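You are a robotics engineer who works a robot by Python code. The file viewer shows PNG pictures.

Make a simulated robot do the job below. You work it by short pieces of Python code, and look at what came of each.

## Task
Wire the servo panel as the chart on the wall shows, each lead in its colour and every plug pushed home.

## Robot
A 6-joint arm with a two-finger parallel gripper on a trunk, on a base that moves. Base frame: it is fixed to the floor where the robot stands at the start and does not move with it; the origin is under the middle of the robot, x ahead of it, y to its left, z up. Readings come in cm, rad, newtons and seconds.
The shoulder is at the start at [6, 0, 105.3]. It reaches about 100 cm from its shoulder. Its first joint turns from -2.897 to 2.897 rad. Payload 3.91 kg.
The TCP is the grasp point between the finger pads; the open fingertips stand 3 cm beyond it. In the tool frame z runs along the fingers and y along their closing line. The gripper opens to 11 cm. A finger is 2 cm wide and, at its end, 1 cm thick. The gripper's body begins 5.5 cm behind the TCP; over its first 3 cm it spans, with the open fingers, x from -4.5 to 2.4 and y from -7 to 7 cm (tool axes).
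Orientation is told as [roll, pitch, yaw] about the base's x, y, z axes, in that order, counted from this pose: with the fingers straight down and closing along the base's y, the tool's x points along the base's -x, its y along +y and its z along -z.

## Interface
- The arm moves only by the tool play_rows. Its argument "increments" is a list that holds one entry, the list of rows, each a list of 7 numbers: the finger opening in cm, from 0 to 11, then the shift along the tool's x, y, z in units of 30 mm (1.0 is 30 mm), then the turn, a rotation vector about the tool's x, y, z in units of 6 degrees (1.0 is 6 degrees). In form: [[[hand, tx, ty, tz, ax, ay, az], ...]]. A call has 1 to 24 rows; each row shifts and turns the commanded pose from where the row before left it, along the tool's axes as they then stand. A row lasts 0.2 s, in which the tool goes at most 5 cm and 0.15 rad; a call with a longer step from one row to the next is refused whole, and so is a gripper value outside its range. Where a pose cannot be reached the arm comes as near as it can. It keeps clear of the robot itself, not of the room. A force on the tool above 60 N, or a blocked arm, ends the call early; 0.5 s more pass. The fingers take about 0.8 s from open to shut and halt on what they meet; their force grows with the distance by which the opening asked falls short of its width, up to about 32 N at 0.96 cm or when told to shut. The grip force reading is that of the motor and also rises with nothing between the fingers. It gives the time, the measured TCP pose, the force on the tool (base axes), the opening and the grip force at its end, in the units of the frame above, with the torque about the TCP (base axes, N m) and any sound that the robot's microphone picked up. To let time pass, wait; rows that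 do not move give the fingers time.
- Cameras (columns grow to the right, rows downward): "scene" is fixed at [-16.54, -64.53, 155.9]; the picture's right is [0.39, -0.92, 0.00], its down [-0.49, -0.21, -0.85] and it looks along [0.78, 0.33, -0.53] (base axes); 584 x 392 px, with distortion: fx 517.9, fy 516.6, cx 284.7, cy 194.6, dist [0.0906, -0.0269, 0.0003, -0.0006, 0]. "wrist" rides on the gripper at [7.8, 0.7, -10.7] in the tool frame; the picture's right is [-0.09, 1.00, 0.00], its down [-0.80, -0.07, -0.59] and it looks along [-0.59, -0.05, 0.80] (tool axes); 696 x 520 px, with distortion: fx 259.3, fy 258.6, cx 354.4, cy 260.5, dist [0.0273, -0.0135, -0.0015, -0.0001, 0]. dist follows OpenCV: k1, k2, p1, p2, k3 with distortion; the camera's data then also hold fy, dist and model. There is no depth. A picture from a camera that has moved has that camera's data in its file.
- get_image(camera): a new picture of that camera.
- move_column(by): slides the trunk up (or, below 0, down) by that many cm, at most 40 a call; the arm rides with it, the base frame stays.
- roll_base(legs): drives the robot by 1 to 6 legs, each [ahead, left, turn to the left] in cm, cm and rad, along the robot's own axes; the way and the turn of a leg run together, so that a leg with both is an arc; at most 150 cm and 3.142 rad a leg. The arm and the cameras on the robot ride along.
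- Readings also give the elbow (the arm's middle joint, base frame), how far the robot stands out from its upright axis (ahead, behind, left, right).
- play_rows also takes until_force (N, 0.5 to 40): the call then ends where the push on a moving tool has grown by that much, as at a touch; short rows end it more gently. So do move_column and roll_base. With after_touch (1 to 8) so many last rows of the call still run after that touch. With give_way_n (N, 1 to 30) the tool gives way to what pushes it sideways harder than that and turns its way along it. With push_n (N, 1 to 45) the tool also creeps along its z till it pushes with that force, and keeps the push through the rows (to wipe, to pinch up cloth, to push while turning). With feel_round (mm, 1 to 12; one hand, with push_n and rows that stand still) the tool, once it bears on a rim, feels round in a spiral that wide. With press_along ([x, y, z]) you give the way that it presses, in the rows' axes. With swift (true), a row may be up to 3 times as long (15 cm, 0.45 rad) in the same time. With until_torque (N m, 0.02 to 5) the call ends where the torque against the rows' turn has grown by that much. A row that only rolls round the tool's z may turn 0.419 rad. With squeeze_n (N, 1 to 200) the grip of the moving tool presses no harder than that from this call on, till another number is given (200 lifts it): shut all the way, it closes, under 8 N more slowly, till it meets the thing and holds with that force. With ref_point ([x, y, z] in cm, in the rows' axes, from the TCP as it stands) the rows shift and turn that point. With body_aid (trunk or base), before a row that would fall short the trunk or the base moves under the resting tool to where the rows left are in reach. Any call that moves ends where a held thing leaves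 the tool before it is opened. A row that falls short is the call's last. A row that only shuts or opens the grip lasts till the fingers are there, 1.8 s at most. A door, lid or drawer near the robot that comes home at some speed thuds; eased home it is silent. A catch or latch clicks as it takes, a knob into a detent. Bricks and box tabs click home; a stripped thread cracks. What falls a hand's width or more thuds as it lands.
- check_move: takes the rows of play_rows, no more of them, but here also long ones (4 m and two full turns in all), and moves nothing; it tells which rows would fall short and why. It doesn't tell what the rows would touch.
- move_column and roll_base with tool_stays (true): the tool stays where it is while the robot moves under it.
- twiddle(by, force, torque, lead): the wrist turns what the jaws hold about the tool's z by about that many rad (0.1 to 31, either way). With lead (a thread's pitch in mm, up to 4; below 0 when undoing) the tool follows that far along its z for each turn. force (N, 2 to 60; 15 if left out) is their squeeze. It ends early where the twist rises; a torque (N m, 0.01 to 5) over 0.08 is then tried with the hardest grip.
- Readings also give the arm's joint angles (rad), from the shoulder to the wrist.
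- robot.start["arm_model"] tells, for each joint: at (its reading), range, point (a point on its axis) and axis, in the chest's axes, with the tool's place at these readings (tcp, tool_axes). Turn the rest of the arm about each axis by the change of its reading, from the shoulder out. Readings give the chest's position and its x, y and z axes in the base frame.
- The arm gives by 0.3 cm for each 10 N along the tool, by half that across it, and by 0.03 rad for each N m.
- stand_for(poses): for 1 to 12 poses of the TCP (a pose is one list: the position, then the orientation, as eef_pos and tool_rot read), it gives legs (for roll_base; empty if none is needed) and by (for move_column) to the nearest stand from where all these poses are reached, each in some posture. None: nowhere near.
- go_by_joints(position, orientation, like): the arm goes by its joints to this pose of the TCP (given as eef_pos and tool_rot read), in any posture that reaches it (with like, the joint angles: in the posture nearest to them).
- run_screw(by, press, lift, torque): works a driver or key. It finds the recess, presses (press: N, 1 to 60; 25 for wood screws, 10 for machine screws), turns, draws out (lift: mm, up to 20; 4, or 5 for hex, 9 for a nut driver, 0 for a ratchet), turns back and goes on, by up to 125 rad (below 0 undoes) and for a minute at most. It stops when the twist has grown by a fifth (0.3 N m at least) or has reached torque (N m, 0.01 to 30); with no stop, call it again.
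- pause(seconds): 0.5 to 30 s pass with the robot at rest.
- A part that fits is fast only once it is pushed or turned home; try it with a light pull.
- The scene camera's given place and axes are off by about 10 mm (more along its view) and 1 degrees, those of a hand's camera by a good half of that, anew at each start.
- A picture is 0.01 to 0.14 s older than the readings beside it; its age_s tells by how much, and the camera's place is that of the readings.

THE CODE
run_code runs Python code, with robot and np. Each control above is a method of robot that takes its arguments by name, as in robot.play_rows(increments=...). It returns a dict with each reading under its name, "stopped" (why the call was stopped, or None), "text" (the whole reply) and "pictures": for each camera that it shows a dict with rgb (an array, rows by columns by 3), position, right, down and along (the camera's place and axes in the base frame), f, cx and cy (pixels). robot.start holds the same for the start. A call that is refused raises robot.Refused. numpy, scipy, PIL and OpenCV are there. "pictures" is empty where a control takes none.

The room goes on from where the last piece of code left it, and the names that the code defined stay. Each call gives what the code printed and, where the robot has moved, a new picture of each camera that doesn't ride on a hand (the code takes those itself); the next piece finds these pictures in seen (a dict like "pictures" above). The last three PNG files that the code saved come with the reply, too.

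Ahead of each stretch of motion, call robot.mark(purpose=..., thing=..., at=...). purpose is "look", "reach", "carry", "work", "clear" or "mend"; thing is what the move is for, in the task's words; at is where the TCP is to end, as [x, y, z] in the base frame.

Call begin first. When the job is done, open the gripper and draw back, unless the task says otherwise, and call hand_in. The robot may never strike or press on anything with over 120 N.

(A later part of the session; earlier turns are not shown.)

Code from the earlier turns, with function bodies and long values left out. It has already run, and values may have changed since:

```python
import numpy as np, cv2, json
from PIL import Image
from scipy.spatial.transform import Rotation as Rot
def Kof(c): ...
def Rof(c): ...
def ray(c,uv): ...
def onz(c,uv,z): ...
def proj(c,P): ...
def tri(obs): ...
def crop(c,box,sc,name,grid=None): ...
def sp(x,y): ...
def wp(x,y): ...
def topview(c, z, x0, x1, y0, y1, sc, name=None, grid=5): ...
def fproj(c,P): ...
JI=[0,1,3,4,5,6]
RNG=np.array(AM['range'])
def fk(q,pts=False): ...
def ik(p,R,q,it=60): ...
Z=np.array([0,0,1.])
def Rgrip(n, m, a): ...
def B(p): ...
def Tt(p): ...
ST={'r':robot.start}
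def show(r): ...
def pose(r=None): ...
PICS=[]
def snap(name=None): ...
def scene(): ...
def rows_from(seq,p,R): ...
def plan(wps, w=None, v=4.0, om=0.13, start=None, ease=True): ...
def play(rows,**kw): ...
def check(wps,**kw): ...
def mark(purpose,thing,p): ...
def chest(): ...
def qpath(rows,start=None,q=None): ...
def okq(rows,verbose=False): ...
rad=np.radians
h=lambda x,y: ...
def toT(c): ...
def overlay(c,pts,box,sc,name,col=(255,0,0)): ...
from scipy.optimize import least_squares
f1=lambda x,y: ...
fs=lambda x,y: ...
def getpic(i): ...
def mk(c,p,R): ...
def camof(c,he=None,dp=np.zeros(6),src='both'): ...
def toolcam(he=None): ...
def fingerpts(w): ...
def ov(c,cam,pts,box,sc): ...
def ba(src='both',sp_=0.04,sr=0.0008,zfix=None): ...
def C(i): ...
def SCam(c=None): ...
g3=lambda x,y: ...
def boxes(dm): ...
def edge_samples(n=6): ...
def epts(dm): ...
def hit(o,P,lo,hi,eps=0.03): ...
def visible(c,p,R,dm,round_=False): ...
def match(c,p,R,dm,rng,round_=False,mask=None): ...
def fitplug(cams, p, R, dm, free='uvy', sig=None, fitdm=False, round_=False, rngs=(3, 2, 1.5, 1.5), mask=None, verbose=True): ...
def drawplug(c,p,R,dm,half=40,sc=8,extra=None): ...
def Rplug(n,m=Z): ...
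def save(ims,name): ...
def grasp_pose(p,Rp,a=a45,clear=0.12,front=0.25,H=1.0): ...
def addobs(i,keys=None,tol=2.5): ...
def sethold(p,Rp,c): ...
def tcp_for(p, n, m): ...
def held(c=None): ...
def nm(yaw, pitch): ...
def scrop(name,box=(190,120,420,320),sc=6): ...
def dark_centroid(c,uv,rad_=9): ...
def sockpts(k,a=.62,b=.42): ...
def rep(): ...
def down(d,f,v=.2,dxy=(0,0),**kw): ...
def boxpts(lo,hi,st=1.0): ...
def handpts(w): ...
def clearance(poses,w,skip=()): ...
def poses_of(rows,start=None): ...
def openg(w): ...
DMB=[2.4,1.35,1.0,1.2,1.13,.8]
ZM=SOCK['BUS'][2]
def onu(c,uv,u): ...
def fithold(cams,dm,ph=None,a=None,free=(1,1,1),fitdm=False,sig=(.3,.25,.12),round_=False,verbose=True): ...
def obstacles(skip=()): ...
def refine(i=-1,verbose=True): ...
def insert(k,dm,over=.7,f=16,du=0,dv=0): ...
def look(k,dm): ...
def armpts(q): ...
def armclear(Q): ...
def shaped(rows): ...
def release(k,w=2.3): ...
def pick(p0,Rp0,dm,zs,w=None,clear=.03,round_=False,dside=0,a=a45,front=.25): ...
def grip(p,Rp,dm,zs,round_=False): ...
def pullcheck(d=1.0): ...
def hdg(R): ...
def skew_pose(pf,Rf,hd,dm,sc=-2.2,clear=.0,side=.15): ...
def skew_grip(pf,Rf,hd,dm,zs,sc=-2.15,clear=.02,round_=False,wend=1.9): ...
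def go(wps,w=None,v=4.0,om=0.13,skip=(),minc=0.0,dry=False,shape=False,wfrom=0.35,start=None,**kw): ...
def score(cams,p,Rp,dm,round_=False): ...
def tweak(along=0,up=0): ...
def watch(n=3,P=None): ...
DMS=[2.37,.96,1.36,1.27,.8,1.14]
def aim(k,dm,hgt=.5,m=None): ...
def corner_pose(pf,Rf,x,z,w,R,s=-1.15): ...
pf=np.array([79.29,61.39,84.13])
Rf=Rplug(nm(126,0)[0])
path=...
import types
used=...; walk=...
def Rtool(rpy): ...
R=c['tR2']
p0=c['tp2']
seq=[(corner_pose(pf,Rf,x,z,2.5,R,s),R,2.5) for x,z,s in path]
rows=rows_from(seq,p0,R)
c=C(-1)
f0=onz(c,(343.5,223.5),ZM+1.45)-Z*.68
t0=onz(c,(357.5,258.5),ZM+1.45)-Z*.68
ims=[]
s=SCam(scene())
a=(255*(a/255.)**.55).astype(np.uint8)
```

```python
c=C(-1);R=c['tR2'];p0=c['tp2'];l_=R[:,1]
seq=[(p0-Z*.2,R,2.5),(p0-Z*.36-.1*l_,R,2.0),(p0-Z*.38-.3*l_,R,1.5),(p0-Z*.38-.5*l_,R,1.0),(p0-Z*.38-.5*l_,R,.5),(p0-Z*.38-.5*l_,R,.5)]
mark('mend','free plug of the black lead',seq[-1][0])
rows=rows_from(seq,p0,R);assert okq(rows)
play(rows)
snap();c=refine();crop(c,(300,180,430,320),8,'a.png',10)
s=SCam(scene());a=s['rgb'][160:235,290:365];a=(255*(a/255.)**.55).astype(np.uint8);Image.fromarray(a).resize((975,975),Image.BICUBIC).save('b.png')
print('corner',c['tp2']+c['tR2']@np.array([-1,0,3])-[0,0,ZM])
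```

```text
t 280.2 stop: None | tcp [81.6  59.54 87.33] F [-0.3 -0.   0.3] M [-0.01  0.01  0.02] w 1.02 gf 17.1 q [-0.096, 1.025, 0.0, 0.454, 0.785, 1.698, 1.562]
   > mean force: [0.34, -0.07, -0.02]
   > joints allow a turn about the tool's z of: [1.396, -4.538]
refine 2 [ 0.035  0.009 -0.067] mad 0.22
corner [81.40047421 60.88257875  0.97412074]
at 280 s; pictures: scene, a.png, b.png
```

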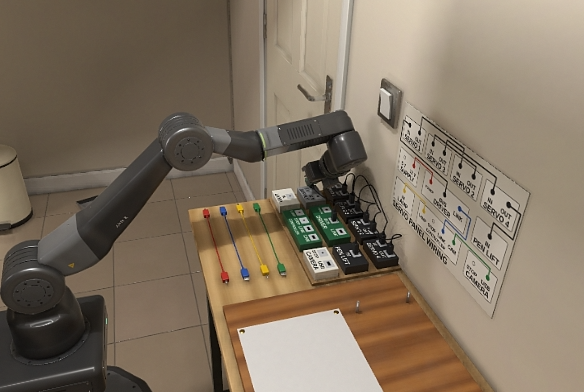

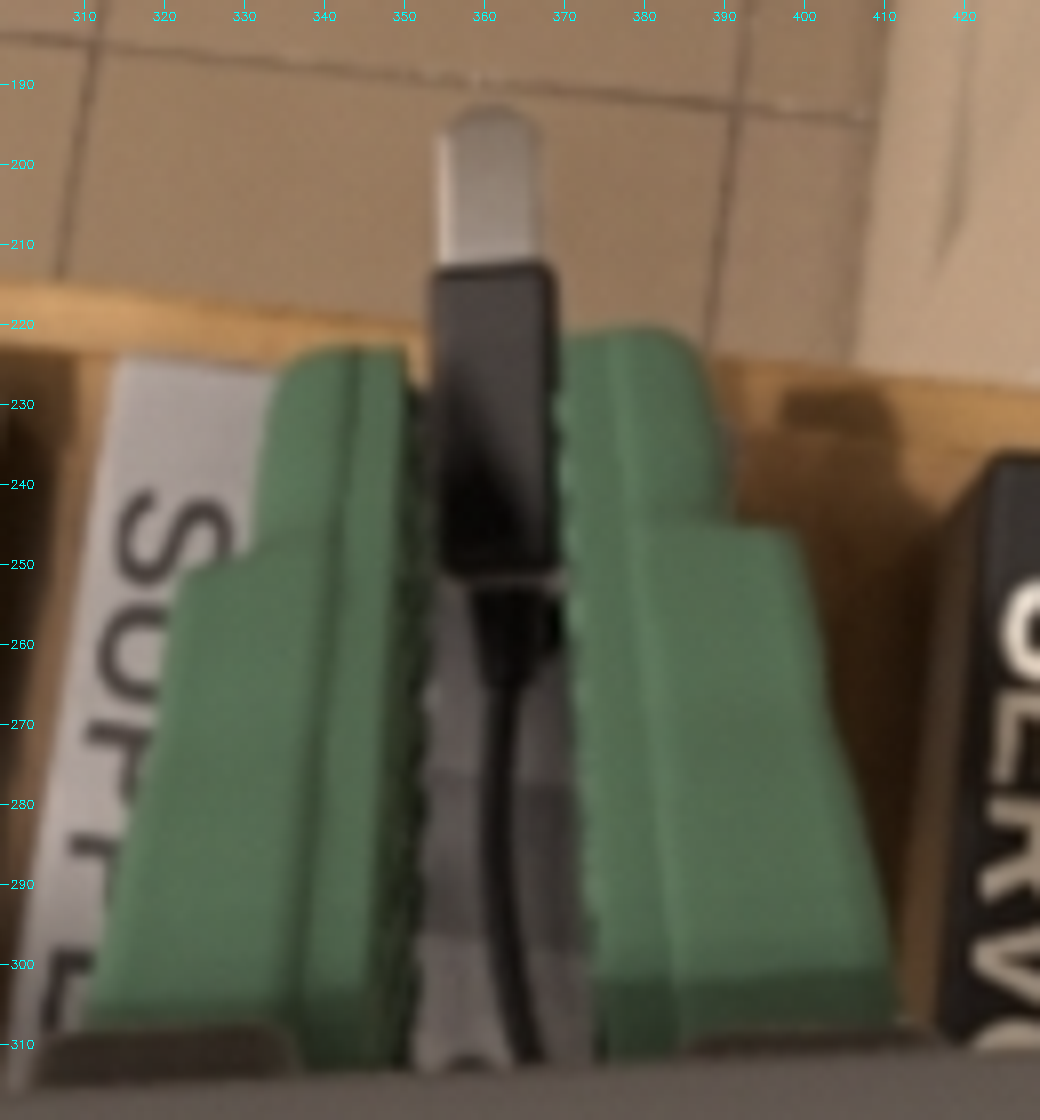

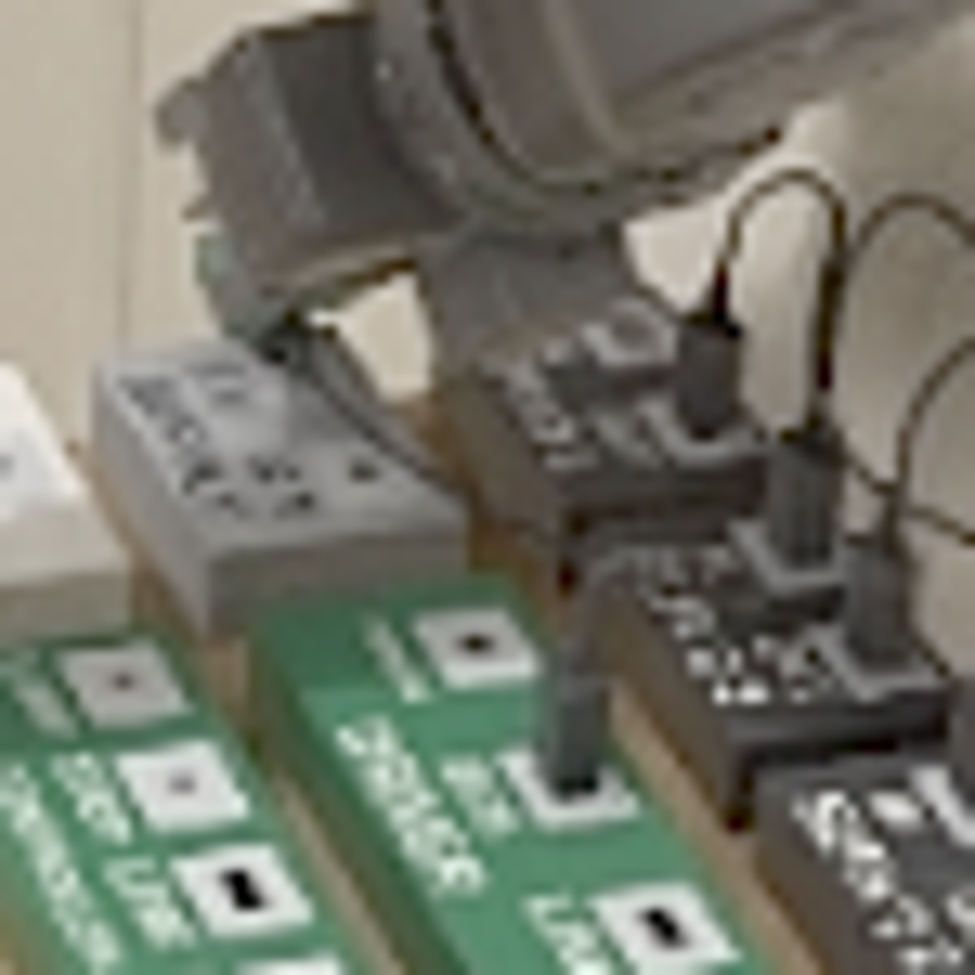

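```python
c=C(-1);s=SCam(scene())
f0=onz(c,(361,212.5),ZM+1.4)-Z*.68;t0=onz(c,(362,251),ZM+1.4)-Z*.68;print(f0,t0,np.linalg.norm(f0-t0))
y=c['tR2'][:,1];n=np.cross(Z,y);sethold(f0,Rplug(n),c)
for da in (0,.15,-.1):
    ph,a,_=fithold([c],DMS,a=ST['a']+da,sig=(.3,.3,.2));print(ph,np.degrees(a))
ph,a,_=fithold([c],DMS,sig=(.3,.3,.2))
old=(ST['ph'].copy(),ST['a']);ST['ph'],ST['a']=ph,a
hp,hR=held(c);print(hp,hR[:,0])
save([drawplug(c,hp,hR,DMS,45,8),drawplug(s,hp,hR,DMS,18,20)],'c.png')
```

```text
[81.04229405 63.15817386 84.17103145] [81.42225303 60.65098464 84.17103145] 2.5358167563763123
hold [0.46 0.05 4.8 ] 45.3
hold fit: along,up,pitch,side [0.013 0.149 0.093 0.012] sd [0.041 0.203 0.061 0.009] mad 0.22 n 46 
[0.5721131  0.01153353 4.70360862] 50.63134912125018
hold fit: along,up,pitch,side [-0.006 -0.049  0.042  0.013] sd [0.011 0.175 0.018 0.008] mad 0.1 n 44 
[0.42430243 0.01305151 4.83706068] 56.29973949001189
hold fit: along,up,pitch,side [0.03  0.003 0.148 0.009] sd [0.053 0.155 0.065 0.007] mad 0.18 n 43 
[0.47936185 0.00864755 4.82180151] 48.060847903166696
hold fit: along,up,pitch,side [0.013 0.149 0.093 0.012] sd [0.041 0.203 0.061 0.009] mad 0.22 n 46 
[81.00516738 63.16439104 84.32017543] [-0.17563671  0.98005805  0.09294062]
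at 280 s; pictures: c.png
```

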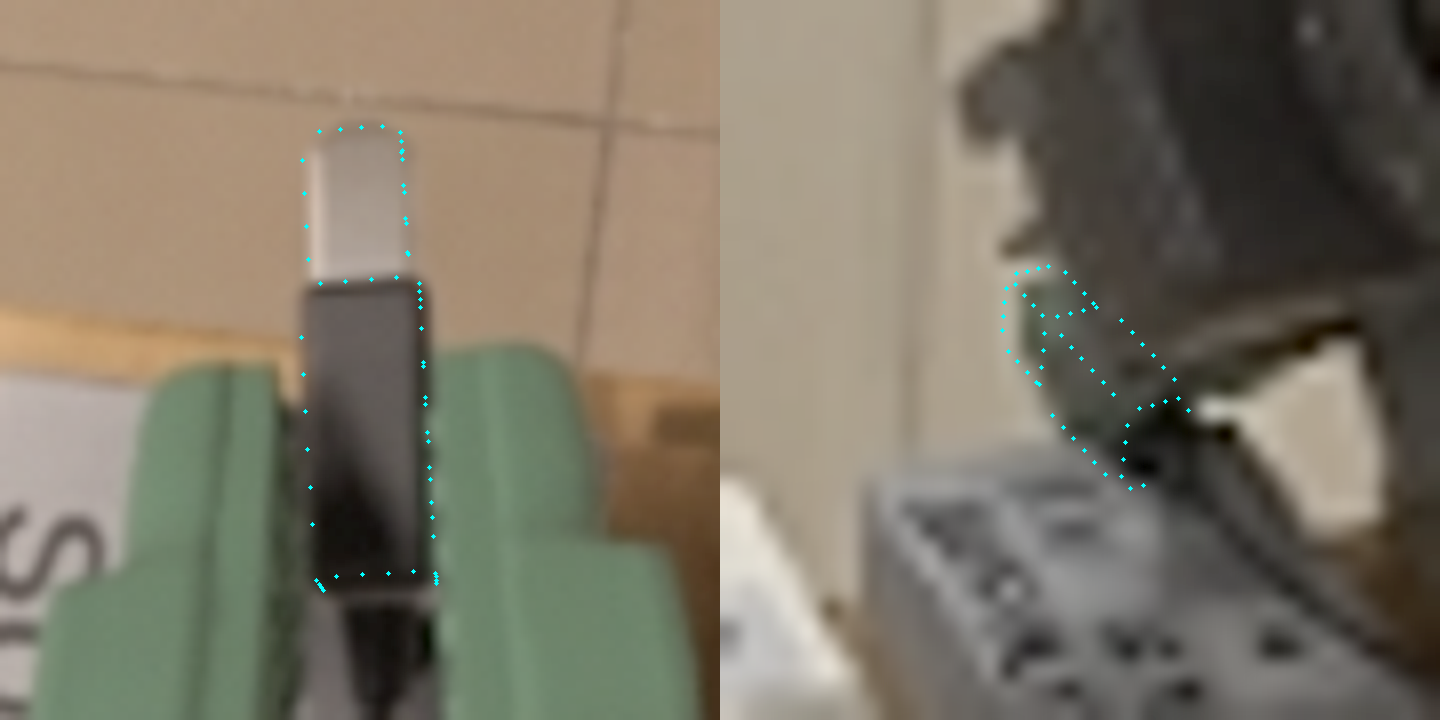

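```python
th=rad(42)
n_,m_=nm(92,0);lf=np.cross(Z,n_)
m2=np.cos(th)*Z+np.sin(th)*lf
Rq=Rplug(n_,m2)
piv=np.array([73.6,59.3,ZM+.3])
face=piv-Rq[:,1]*.5+m2*.68
tgt=tcp_for(face,n_,m2)
hp,hR=held()
mid=tcp_for((77.6,61.8,ZM+2.3),nm(96,0)[0],np.cos(rad(18))*Z+np.sin(rad(18))*np.cross(Z,nm(96,0)[0]))
up=(pose()[0]+[-.6,-.1,.8],pose()[1])
wps=[up,mid,(tgt[0]+[.3,.1,.6],tgt[1]),tgt]
rows=go(wps,v=2.0,dry=True)
print('finger outer corner z',(tgt[0]+tgt[1]@np.array([-1,-.51-1.05,3]))[2]-ZM)
mark('mend','free plug of the black lead',tgt[0])
go(wps,v=2.0,minc=.1)
snap('a.png');c=refine();s=scrop('b.png',(250,150,370,250),9)
hp,hR=held(c);save([drawplug(c,hp,hR,DMS,45,8),drawplug(s,hp,hR,DMS,18,20)],'c.png');print(hp)
```

```text
rows 8 min elbow 0.47 wrist 0.82 1.7 clear [(0.5, 7, ('finger', 'lamp'))]
finger outer corner z 0.3260179286313871
rows 8 min elbow 0.47 wrist 0.82 1.7 clear [(0.5, 7, ('finger', 'lamp'))]
t 282.1 stop: None | tcp [71.36 55.81 86.92] F [ 0.3  0.1 -0.5] M [-0.02  0.02  0.03] w 1.02 gf 17.0 q [-0.049, 0.543, 0.0, 1.372, 1.04, 0.824, 0.712]
   > joints allow a turn about the tool's z of: [2.269, -3.665]
refine 2 [0.008 0.033 0.049] mad 0.22
[73.46333381 59.24283802 84.52853607]
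at 282 s; pictures: scene, a.png, b.png, c.png
```

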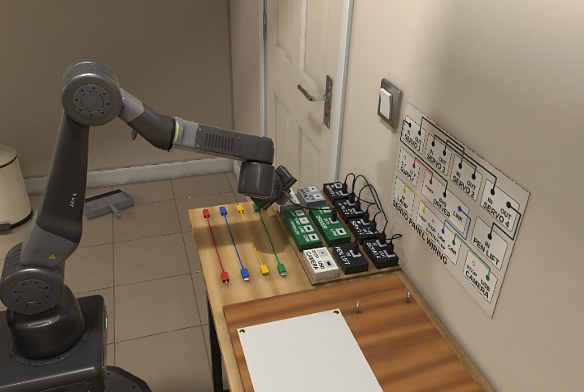

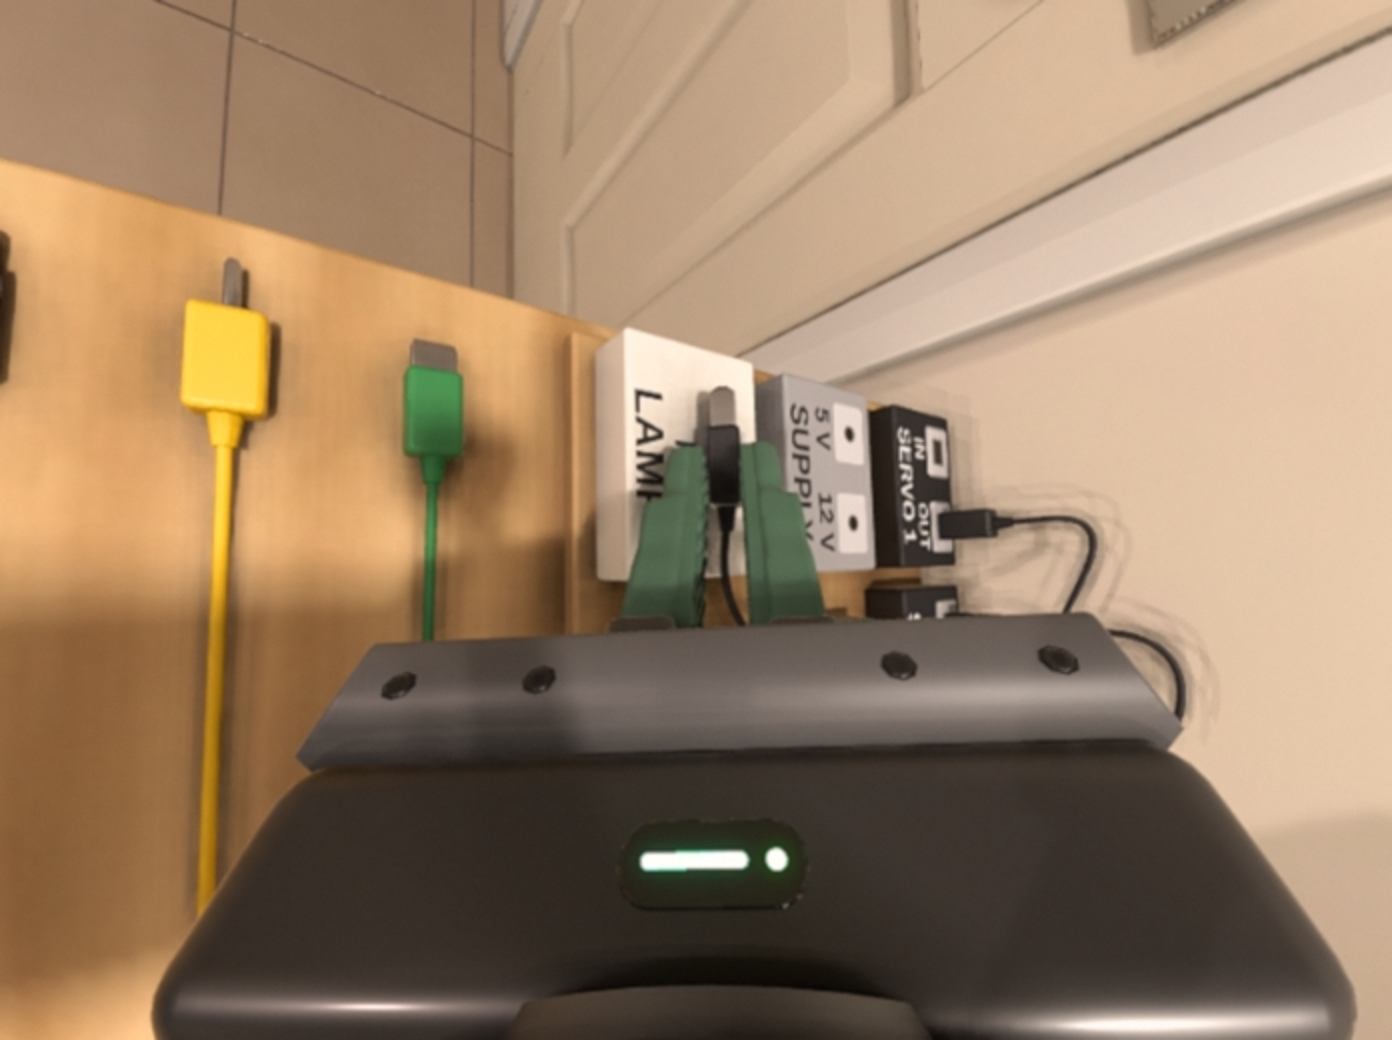

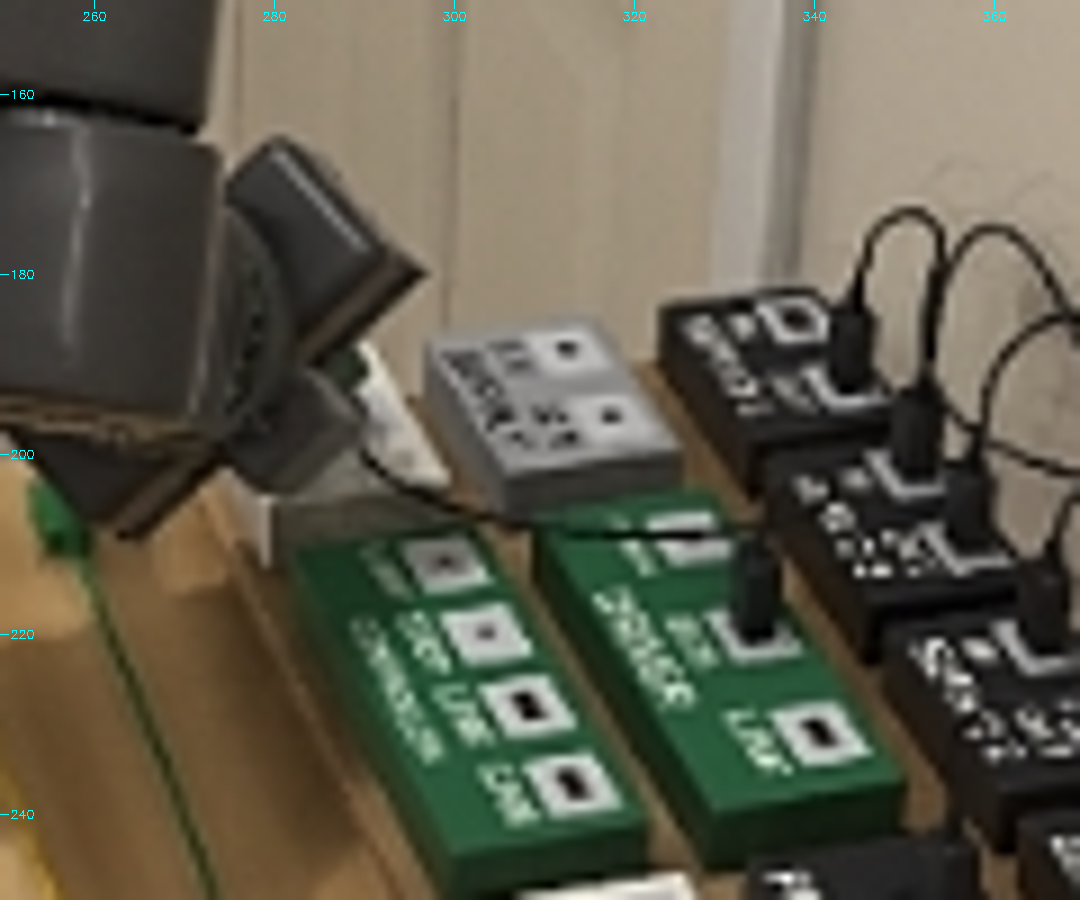

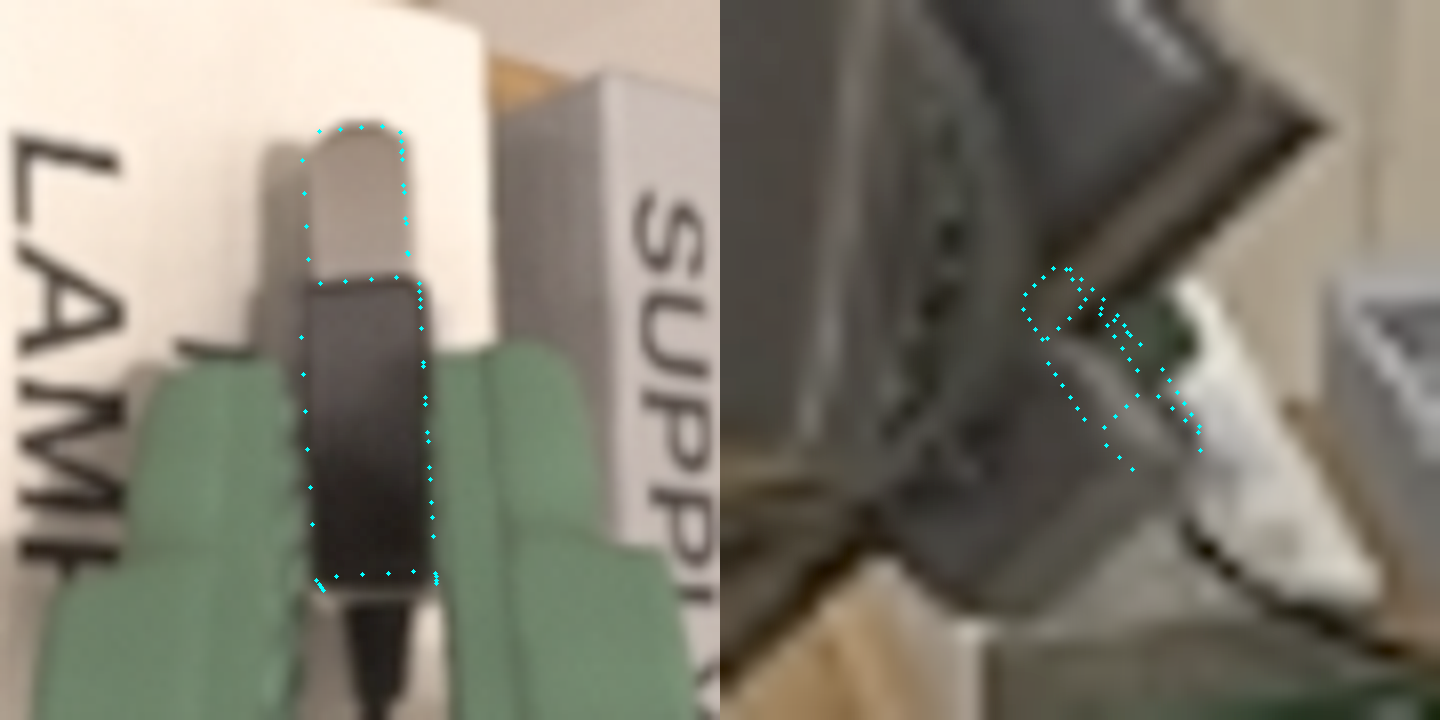

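```python
th=rad(44)
n_,m_=nm(116,0);lf=np.cross(Z,n_)
m2=np.cos(th)*Z+np.sin(th)*lf
Rq=Rplug(n_,m2)
piv=np.array([74.4,58.0,ZM+.14])+1.2*n_
face=piv-Rq[:,1]*.5+m2*.68
tgt=tcp_for(face,n_,m2)
print('finger outer corner z',(tgt[0]+tgt[1]@np.array([-1,-.51-1.05,3]))[2]-ZM)
mark('mend','free plug of the black lead',tgt[0])
c=C(-1)
r=go([(tgt[0]+Z*.3,tgt[1]),tgt],v=2.0,minc=.05,start=(c['tp2'],c['tR2']))
snap();c=refine();hp,hR=held(c);print('edge z',(hp+hR[:,1]*.5-hR[:,2]*.68)[2]-ZM,(hp+hR[:,1]*.5-hR[:,2]*.68-2.37*hR[:,0])[2]-ZM,'corner',(c['tp2']+c['tR2']@np.array([-1,-1.56,3]))[2]-ZM)
save([drawplug(c,hp,hR,DMS,60,8)],'c.png')
```

```text
finger outer corner z 0.11486324493060351
rows 5 min elbow 1.12 wrist 0.88 1.26 clear [(0.23, 4, ('finger', 'lamp')), (1.24, 4, ('body', 'ctl'))]
t 283.6 stop: None | tcp [73.26 54.98 86.76] F [0.1 0.1 0.2] M [-0.02  0.01 -0.02] w 1.02 gf 17.3 q [0.03, 0.709, 0.0, 1.121, 1.031, 1.26, 0.469]
   > joints allow a turn about the tool's z of: [2.443, -3.316]
edge z 0.15741241537587314 0.14991961710610724 corner 0.11832095569192802
at 284 s; pictures: scene, c.png
```

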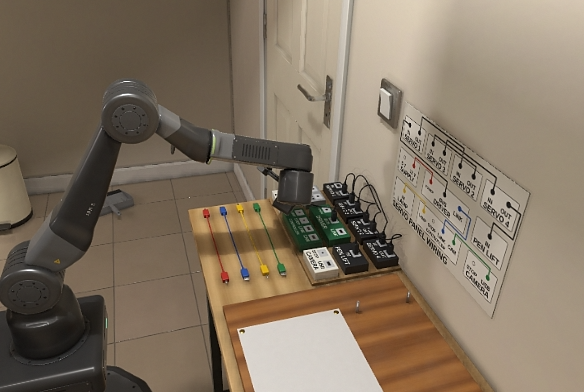

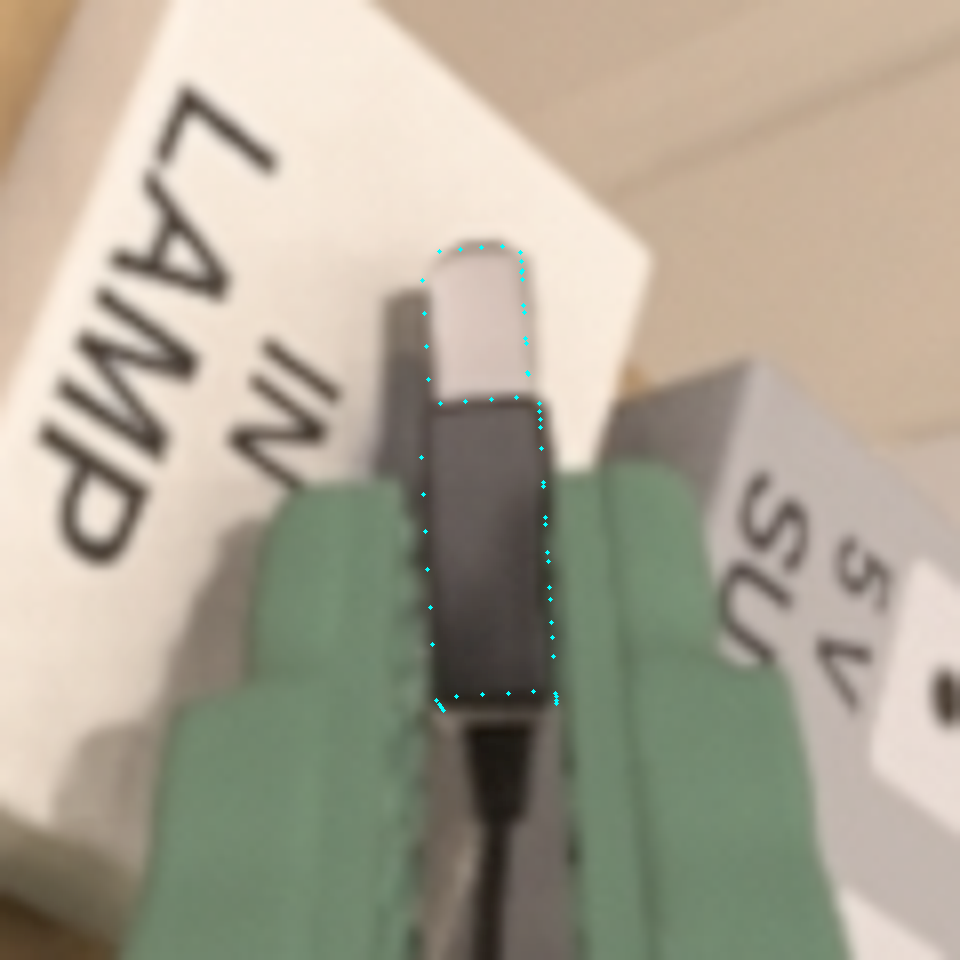

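```python
p0,R=pose()
r=play(rows_from([(p0-Z*.1,R,.5),(p0-Z*.1,R,1.4),(p0-Z*.1,R,1.4)],p0,R))
snap();c=refine();hp,hR=held(c)
save([drawplug(c,hp,hR,DMS,60,8)],'c.png')
```

```text
t 284.2 stop: None | tcp [73.42 54.94 86.68] F [-0.5 -0.3  0.8] M [ 0.02 -0.01  0.04] w 1.4 gf 0.1 q [0.028, 0.709, 0.0, 1.121, 1.031, 1.26, 0.469]
   > mean force: [-0.01, -0.13, 0.74]
   > joints allow a turn about the tool's z of: [2.443, -3.316]
at 285 s; pictures: scene, c.png
```

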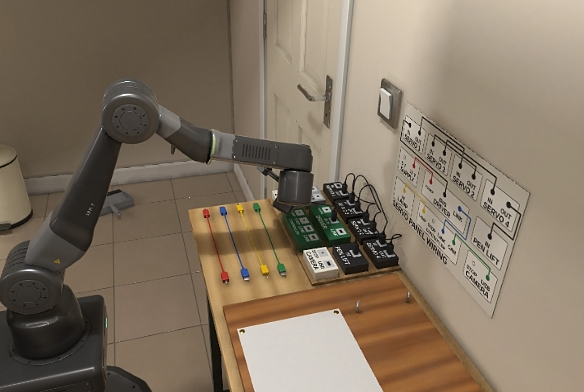

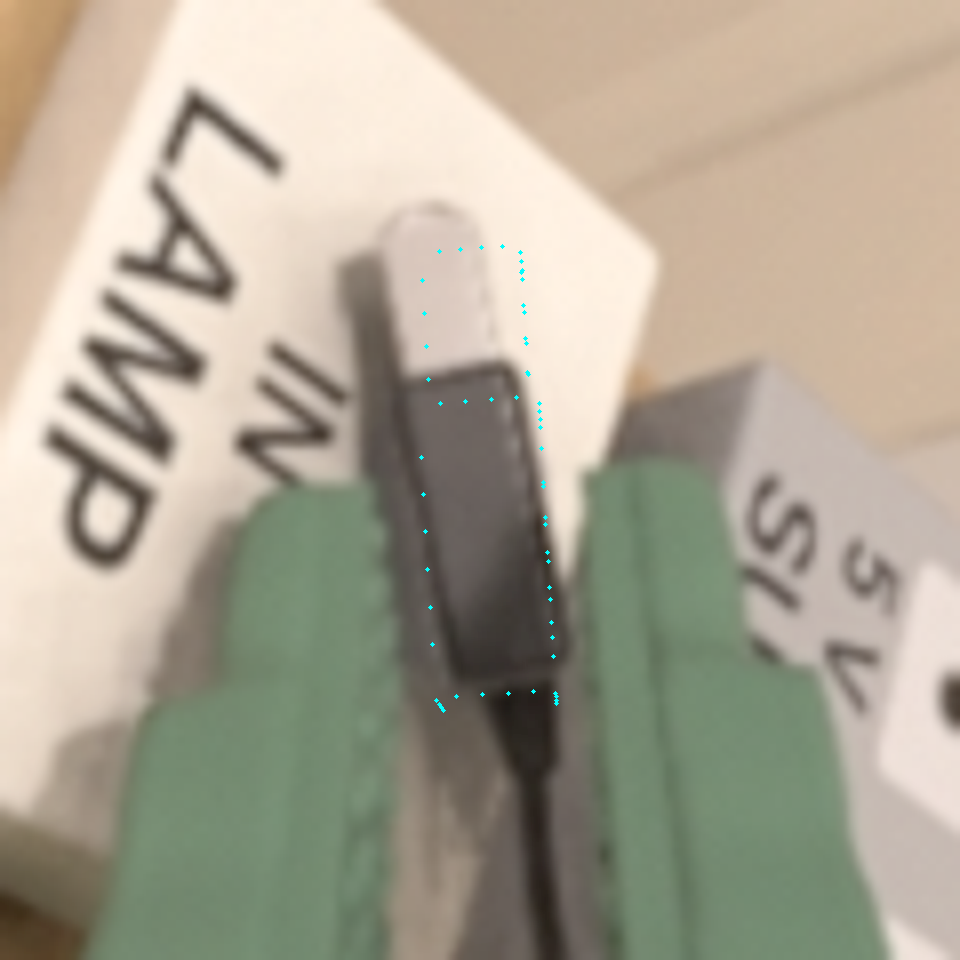

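```python
c=C(-1);hp,hR=held(c)
def edgefit(c,pv,hd,th,dm=DMS,rngs=(3,2,1.5,1.5)):
    # plug resting on its lower left edge: pv = front end of that edge
    def ap(x):
        n=nm(hd+np.degrees(x[2]),0)[0];lf=np.cross(Z,n);t=rad(th)+x[3];Rq=Rplug(n,np.cos(t)*Z+np.sin(t)*lf)
        return np.array([pv[0]+x[0],pv[1]+x[1],ZM])-Rq[:,1]*dm[1]/2+Rq[:,2]*dm[2]/2,Rq
    x=np.zeros(4)
    for rng in rngs:
        m=match(c,*ap(x),dm,rng)
        def res(x):
            pp,RR=ap(x);P=epts(dm)@RR.T+pp
            return np.r_[(((fproj(c,P)-m[1])*m[2]).sum(1)*m[3])[m[0]]/.4,x/np.array([1,1,.5,.5])]
        s=least_squares(res,x,loss='cauchy');x=s.x
    pp,RR=ap(x);print('pivot',(np.array(pv[:2])+x[:2]).round(2),'hdg',round(hd+np.degrees(x[2]),1),'roll',round(th+np.degrees(x[3]),1),'score',round(score([c],pp,RR,dm),3))
    return pp,RR
ims=[]
for th_ in (34,44,54):
    n=nm(124,0)[0];lf=np.cross(Z,n);t=rad(th_);Rq=Rplug(n,np.cos(t)*Z+np.sin(t)*lf)
    zt=(-Rq[:,1]*.48+Rq[:,2]*1.36)[2]
    box0=fproj(c,hp+hR[:,0]*(DMS[3]-DMS[0])/2)[0];bx,by=int(box0[0]-60),int(box0[1]-60)
    top=onz(c,(bx+458/8-.5,by+373/8-.5),ZM+zt);pv=top+Rq[:,1]*.48-Rq[:,2]*1.36
    pp,RR=edgefit(c,pv,124,th_);ims.append(drawplug(c,pp,RR,DMS,38,8))
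save(ims,'c.png')
for sg in (-1,1): print('corner',sg,(c['tp2']+c['tR2']@np.array([-1,sg*.7,3])-[0,0,ZM]).round(2))
```

```text
pivot [73.71 59.27] hdg 126.0 roll 40.3 score 0.343
pivot [73.28 58.95] hdg 127.1 roll 21.5 score 0.414
pivot [73.89 59.26] hdg 126.5 roll 45.2 score 0.468
corner -1 [74.29 56.61  0.66]
corner 1 [75.2  57.04  1.64]
at 285 s; pictures: c.png
```

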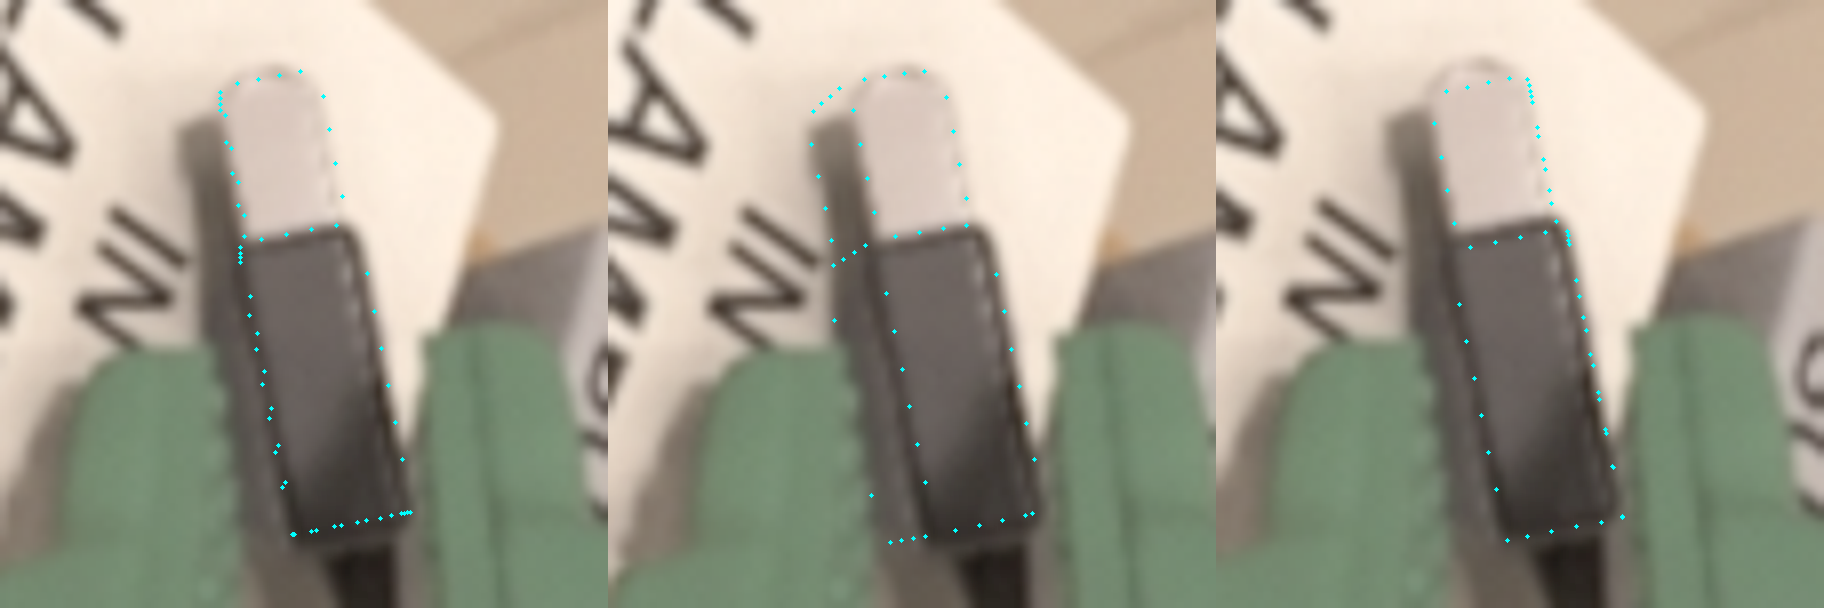

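```python
c=C(-1);pv=np.array([73.85,59.26,ZM]);n6=nm(126,0)[0];rt=-np.cross(Z,n6)
def cpose(x,z,s,roll,hd,w):
    n=nm(hd,0)[0];t=rad(roll);R=Rgrip(n,np.cos(t)*Z+np.sin(t)*np.cross(Z,n),ST['a']-rad(5)*(1-roll/44))
    return pv+x*rt+s*n6+z*Z-R@np.array([-1,w/2,3]),R,w
path=[(-.1,1.66,-2.4,38,118,1.4),(.05,1.6,-2.15,31,120,1.4),(.15,1.48,-1.9,24,122,1.8),(.12,1.38,-1.75,17,124,2.3),(-.08,1.31,-1.7,11,125,2.3),(-.33,1.27,-1.7,6,126,2.3),(-.6,1.18,-1.7,2,126,2.3),(-.82,1.07,-1.7,0,126,2.3)]
seq=[cpose(*a) for a in path]
rows=rows_from(seq,c['tp2'],c['tR2']);assert okq(rows);print(np.round(rows,2))
for p_,R_,w_ in seq: print(clearance([(p_,R_)],w_)[:2],round((p_+R_@np.array([-1,-w_/2-1.05,3]))[2]-ZM,2))
mark('mend','free plug of the black lead',seq[-1][0])
play(rows)
snap();c=refine();crop(c,(300,180,430,320),8,'a.png',10)
```

```text
[[ 1.4   0.02  0.14  0.03  0.97  0.3   0.44]
 [ 1.4   0.02  0.15  0.06  1.07  0.32  0.55]
 [ 1.8   0.02  0.07  0.06  1.07  0.29  0.55]
 [ 2.3   0.01  0.03  0.01  1.08  0.25  0.55]
 [ 2.3   0.01  0.04 -0.02  0.84  0.15  0.56]
 [ 2.3   0.    0.01 -0.03  0.72  0.12  0.45]
 [ 2.3  -0.01 -0.03 -0.01  0.48  0.08  0.46]
 [ 2.3  -0.02 -0.04  0.01  0.24  0.04  0.23]]
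[(0.15, 0, ('finger', 'lamp')), (2.09, 0, ('body', 'ctl'))] 0.15
[(0.34, 0, ('finger', 'lamp')), (2.71, 0, ('finger', 'sup'))] 0.34
[(0.32, 0, ('finger', 'lamp')), (2.55, 0, ('finger', 'sup'))] 0.32
[(0.4, 0, ('finger', 'lamp')), (2.46, 0, ('finger', 'sup'))] 0.4
[(0.67, 0, ('finger', 'lamp')), (2.48, 0, ('finger', 'sup'))] 0.67
[(0.92, 0, ('finger', 'lamp')), (2.57, 0, ('finger', 'sup'))] 0.92
[(1.06, 0, ('finger', 'lamp')), (2.68, 0, ('finger', 'sup'))] 1.06
[(1.07, 0, ('finger', 'lamp')), (2.76, 0, ('finger', 'sup'))] 1.07
t 286.8 stop: None | tcp [74.05 55.67 87.41] F [-0.3 -0.5  0.7] M [ 0.05 -0.    0.  ] w 2.33 gf 0.8 q [-0.086, 0.972, 0.0, 0.56, 0.698, 1.97, 1.173]
   > joints allow a turn about the tool's z of: [1.745, -4.189]
at 287 s; pictures: scene, a.png
```

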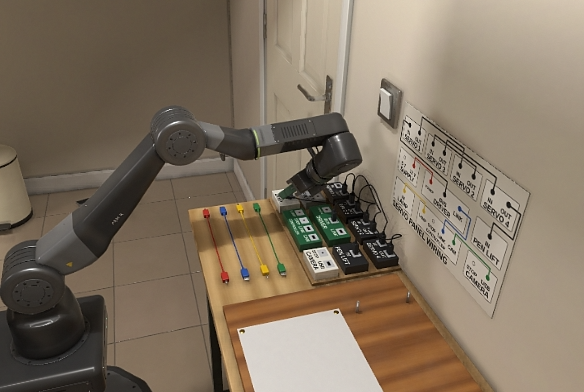

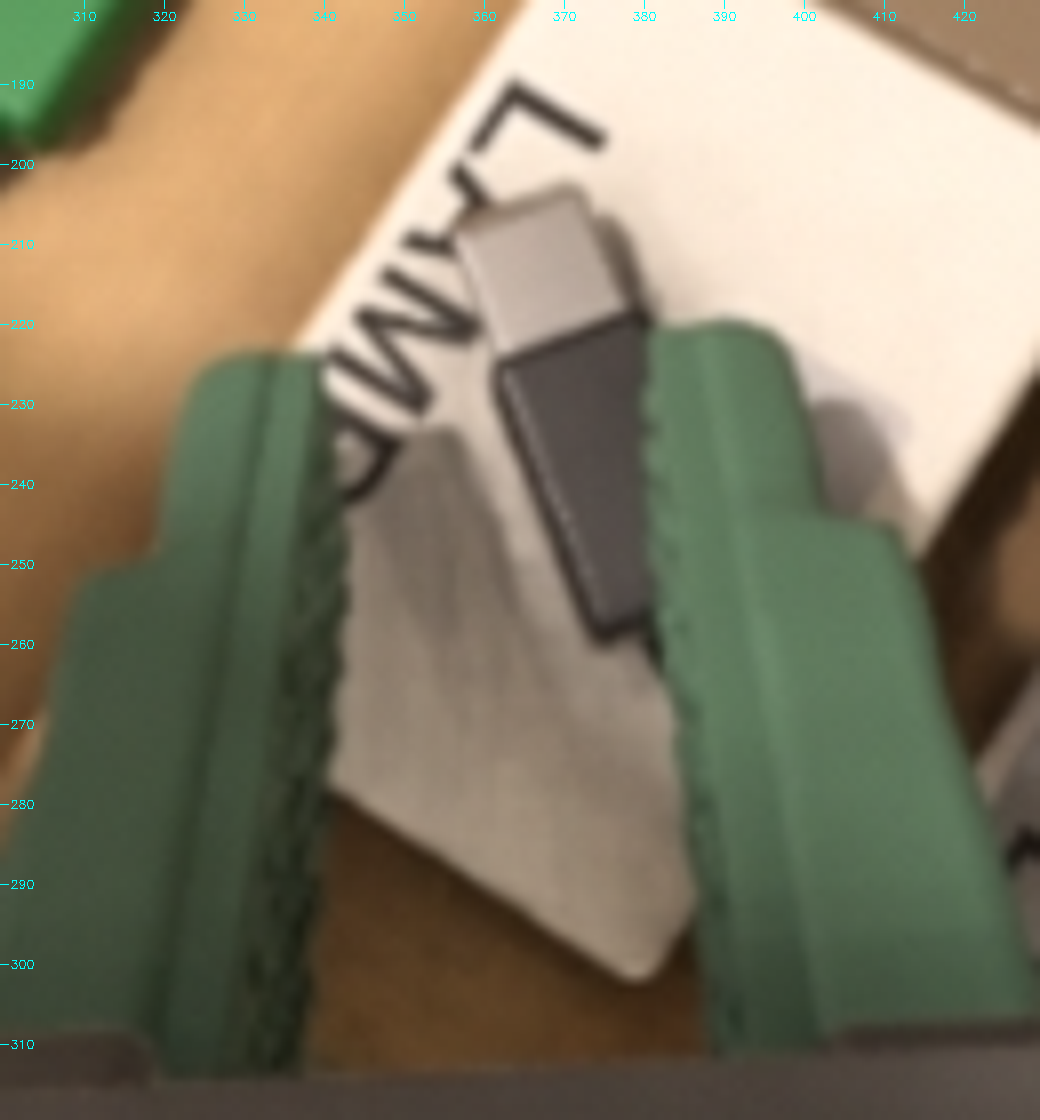

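```python
c=C(-1)
f0=onz(c,(370.5,221.5),ZM+1.0)-Z*.5
p,Rp,_=fitplug([c],f0,Rplug(nm(143,0)[0]),DMB,'uvy');print(hdg(Rp))
a0=drawplug(c,p,Rp,DMB,35,8)
g,Rg=grasp_pose(p,Rp,clear=.03)
wps=[(g+Z*1.25,Rg)]
mark('reach','free plug of the black lead',g)
go(wps,w=2.3,v=1.0,start=(c['tp2'],c['tR2']),minc=.3)
snap();c=refine()
p,Rp,_=fitplug([c],p,Rp,DMB,'uvy');print(hdg(Rp),'in tool',(c['tR2'].T@(p-c['tp2'])).round(2))
save([a0,drawplug(c,p,Rp,DMB,35,8)],'c.png')
```

```text
plug [72.66 58.54 83.95] nose [-0.795  0.607  0.   ] wide [-0.607 -0.795  0.   ] n 47 mad 0.23 sd [0.011 0.011 0.006] 
142.64710559337482
[[-0.1   1.    0.51  0.7   2.02  1.16  0.  ]
 [-0.11  1.05  0.42  0.69  2.11  1.12  0.  ]
 [-0.13  1.1   0.32  0.68  2.2   1.09  0.  ]
 [-0.14  1.12  0.27  0.68  2.24  1.07  0.  ]]
Traceback (most recent call last):
  File "code109", line 8, in <module>
    go(wps,w=2.3,v=1.0,start=(c['tp2'],c['tR2']),minc=.3)
    ~~^^^^^^^^^^^^^^^^^^^^^^^^^^^^^^^^^^^^^^^^^^^^^^^^^^^
  File "code62", line 7, in go
    if not okq(rows): raise RuntimeError('path out of range')
                      ^^^^^^^^^^^^^^^^^^^^^^^^^^^^^^^^^^^^^^^
RuntimeError: path out of range
at 287 s; pictures: none, as the robot has not moved
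```

```python
pf,Rf=p.copy(),Rp.copy()
c=C(-1);g,Rg,w,F0=skew_pose(pf,Rf,127,DMB,sc=-2.0,clear=.03);print(g,w,F0)
mark('reach','free plug of the black lead',g)
go([(g+Z*1.25,Rg)],w=2.8,v=1.0,start=(c['tp2'],c['tR2']),minc=.3)
snap();c=refine()
p,Rp,_=fitplug([c],pf,Rf,DMB,'uvy');print(hdg(Rp),'in tool',(c['tR2'].T@(p-c['tp2'])).round(2))
save([a0,drawplug(c,p,Rp,DMB,35,8)],'c.png')
```

```text
[74.63213525 56.17468715 86.30945857] 2.9945861911669684 [72.77949156 58.63322837 83.95103145]
[[-0.09  1.01  0.49  0.72  2.01  1.2   0.  ]]
Traceback (most recent call last):
  File "code110", line 4, in <module>
    go([(g+Z*1.25,Rg)],w=2.8,v=1.0,start=(c['tp2'],c['tR2']),minc=.3)
    ~~^^^^^^^^^^^^^^^^^^^^^^^^^^^^^^^^^^^^^^^^^^^^^^^^^^^^^^^^^^^^^^^
  File "code62", line 7, in go
    if not okq(rows): raise RuntimeError('path out of range')
                      ^^^^^^^^^^^^^^^^^^^^^^^^^^^^^^^^^^^^^^^
RuntimeError: path out of range
at 287 s; pictures: none, as the robot has not moved
```

```python
print(RNG[JI],ST['r']['chest position'])
for hd in (118,121,123,125,127):
    g,Rg,w,F0=skew_pose(pf,Rf,hd,DMB,sc=-2.0,clear=.03)
    print(hd,round(w,2),qpath(plan([(g+Z*1.25,Rg)],v=1.0))[-1].round(2),qpath(plan([(g,Rg)],v=1.0))[-1].round(2))
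```

```text
[[-2.86234  2.86234]
 [-1.46608  2.05949]
 [ 0.03491  2.6529 ]
 [-2.86234  2.86234]
 [-2.00713  2.00713]
 [-3.00197  3.00197]] [38.44, 23.03, 81.61]
118 3.63 [-0.07  0.94  0.62  0.74  1.88  1.27  0.  ] [-0.07  0.95  0.64  0.73  1.86  1.25  0.  ]
121 3.43 [-0.08  0.96  0.58  0.73  1.93  1.24  0.  ] [-0.08  0.97  0.59  0.73  1.9   1.22  0.  ]
123 3.29 [-0.08  0.98  0.55  0.73  1.96  1.23  0.  ] [-0.08  0.99  0.57  0.72  1.93  1.21  0.  ]
125 3.14 [-0.09  0.99  0.52  0.72  1.99  1.21  0.  ] [-0.09  1.    0.54  0.72  1.96  1.19  0.  ]
127 2.99 [-0.09  1.01  0.49  0.72  2.01  1.2   0.  ] [-0.09  1.01  0.51  0.71  1.99  1.18  0.  ]
at 287 s; pictures: none, as the robot has not moved
```

```python
c=C(-1);g,Rg,w,F0=skew_pose(pf,Rf,124,DMB,sc=-2.0,clear=.03);print(g,w,F0)
mark('reach','free plug of the black lead',g)
go([(g+Z*1.25,Rg)],w=3.2,v=1.0,start=(c['tp2'],c['tR2']),minc=.3)
snap();c=refine()
p,Rp,_=fitplug([c],pf,Rf,DMB,'uvy');print(hdg(Rp),'in tool',(c['tR2'].T@(p-c['tp2'])).round(2))
save([a0,drawplug(c,p,Rp,DMB,35,8)],'c.png')
```

```text
[74.50548647 56.0747033  86.30945857] 3.2138772621448 [72.78405187 58.62683505 83.95103145]
rows 1 min elbow 0.53 wrist 1.97 1.97 clear [(1.28, 0, ('finger', 'lamp'))]
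t 287.6 stop: None | tcp [74.48 56.09 87.48] F [-1.1  0.3 -0.2] M [-0.05  0.   -0.02] w 3.21 gf 0.1 q [-0.086, 0.983, 0.0, 0.541, 0.726, 1.97, 1.211]
   > joints allow a turn about the tool's z of: [1.745, -4.189]
plug [72.65 58.59 83.95] nose [-0.812  0.583  0.   ] wide [-0.583 -0.812  0.   ] n 50 mad 0.27 sd [0.012 0.013 0.01 ] 
144.3208221520232 in tool [-0.32 -0.13  4.67]
at 288 s; pictures: scene, c.png
```

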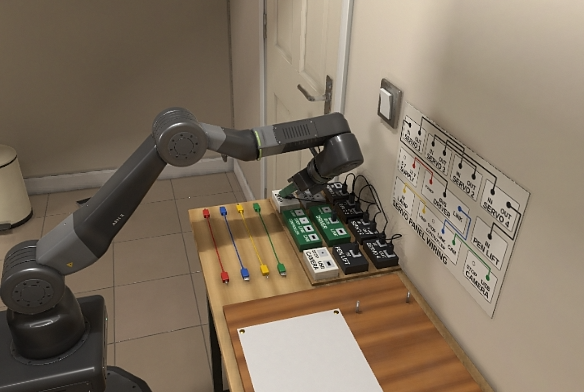

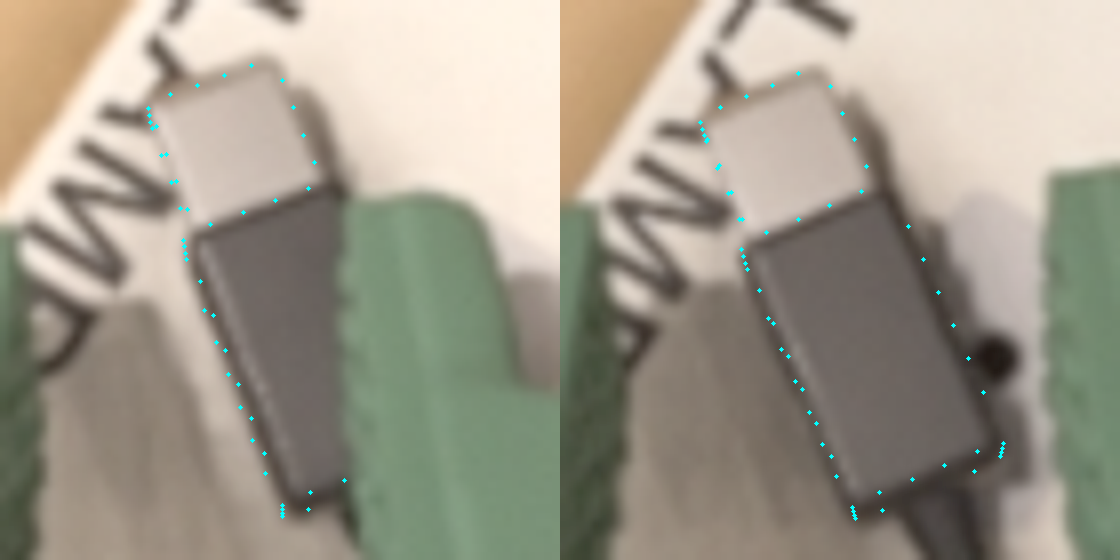

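```python
pf,Rf=p.copy(),Rp.copy()
p,Rp=skew_grip(pf,Rf,124,DMB,ZM,sc=-2.25,clear=.05,wend=1.75)
```

```text
t 288.5 stop: None | tcp [74.26 56.4  86.03] F [-0.1  0.2  0.5] M [ 0.01  0.   -0.05] w 3.21 gf 0.0 q [-0.087, 0.986, 0.0, 0.569, 0.721, 1.939, 1.197]
   > joints allow a turn about the tool's z of: [1.745, -4.189]
t 290.1 stop: None | tcp [74.23 56.42 86.03] F [ 0.9 -0.1  3.5] M [ 0.04 -0.01 -0.01] w 1.74 gf 0.0 q [-0.087, 0.986, 0.0, 0.569, 0.726, 1.941, 1.199]
   > mean force: [0.39, 0.05, 1.41]
   > joints allow a turn about the tool's z of: [1.745, -4.189]
plug [72.37 59.19 83.95] 123.0 in tool [0.86 0.05 3.92]
at 290 s; pictures: scene, c.png
```

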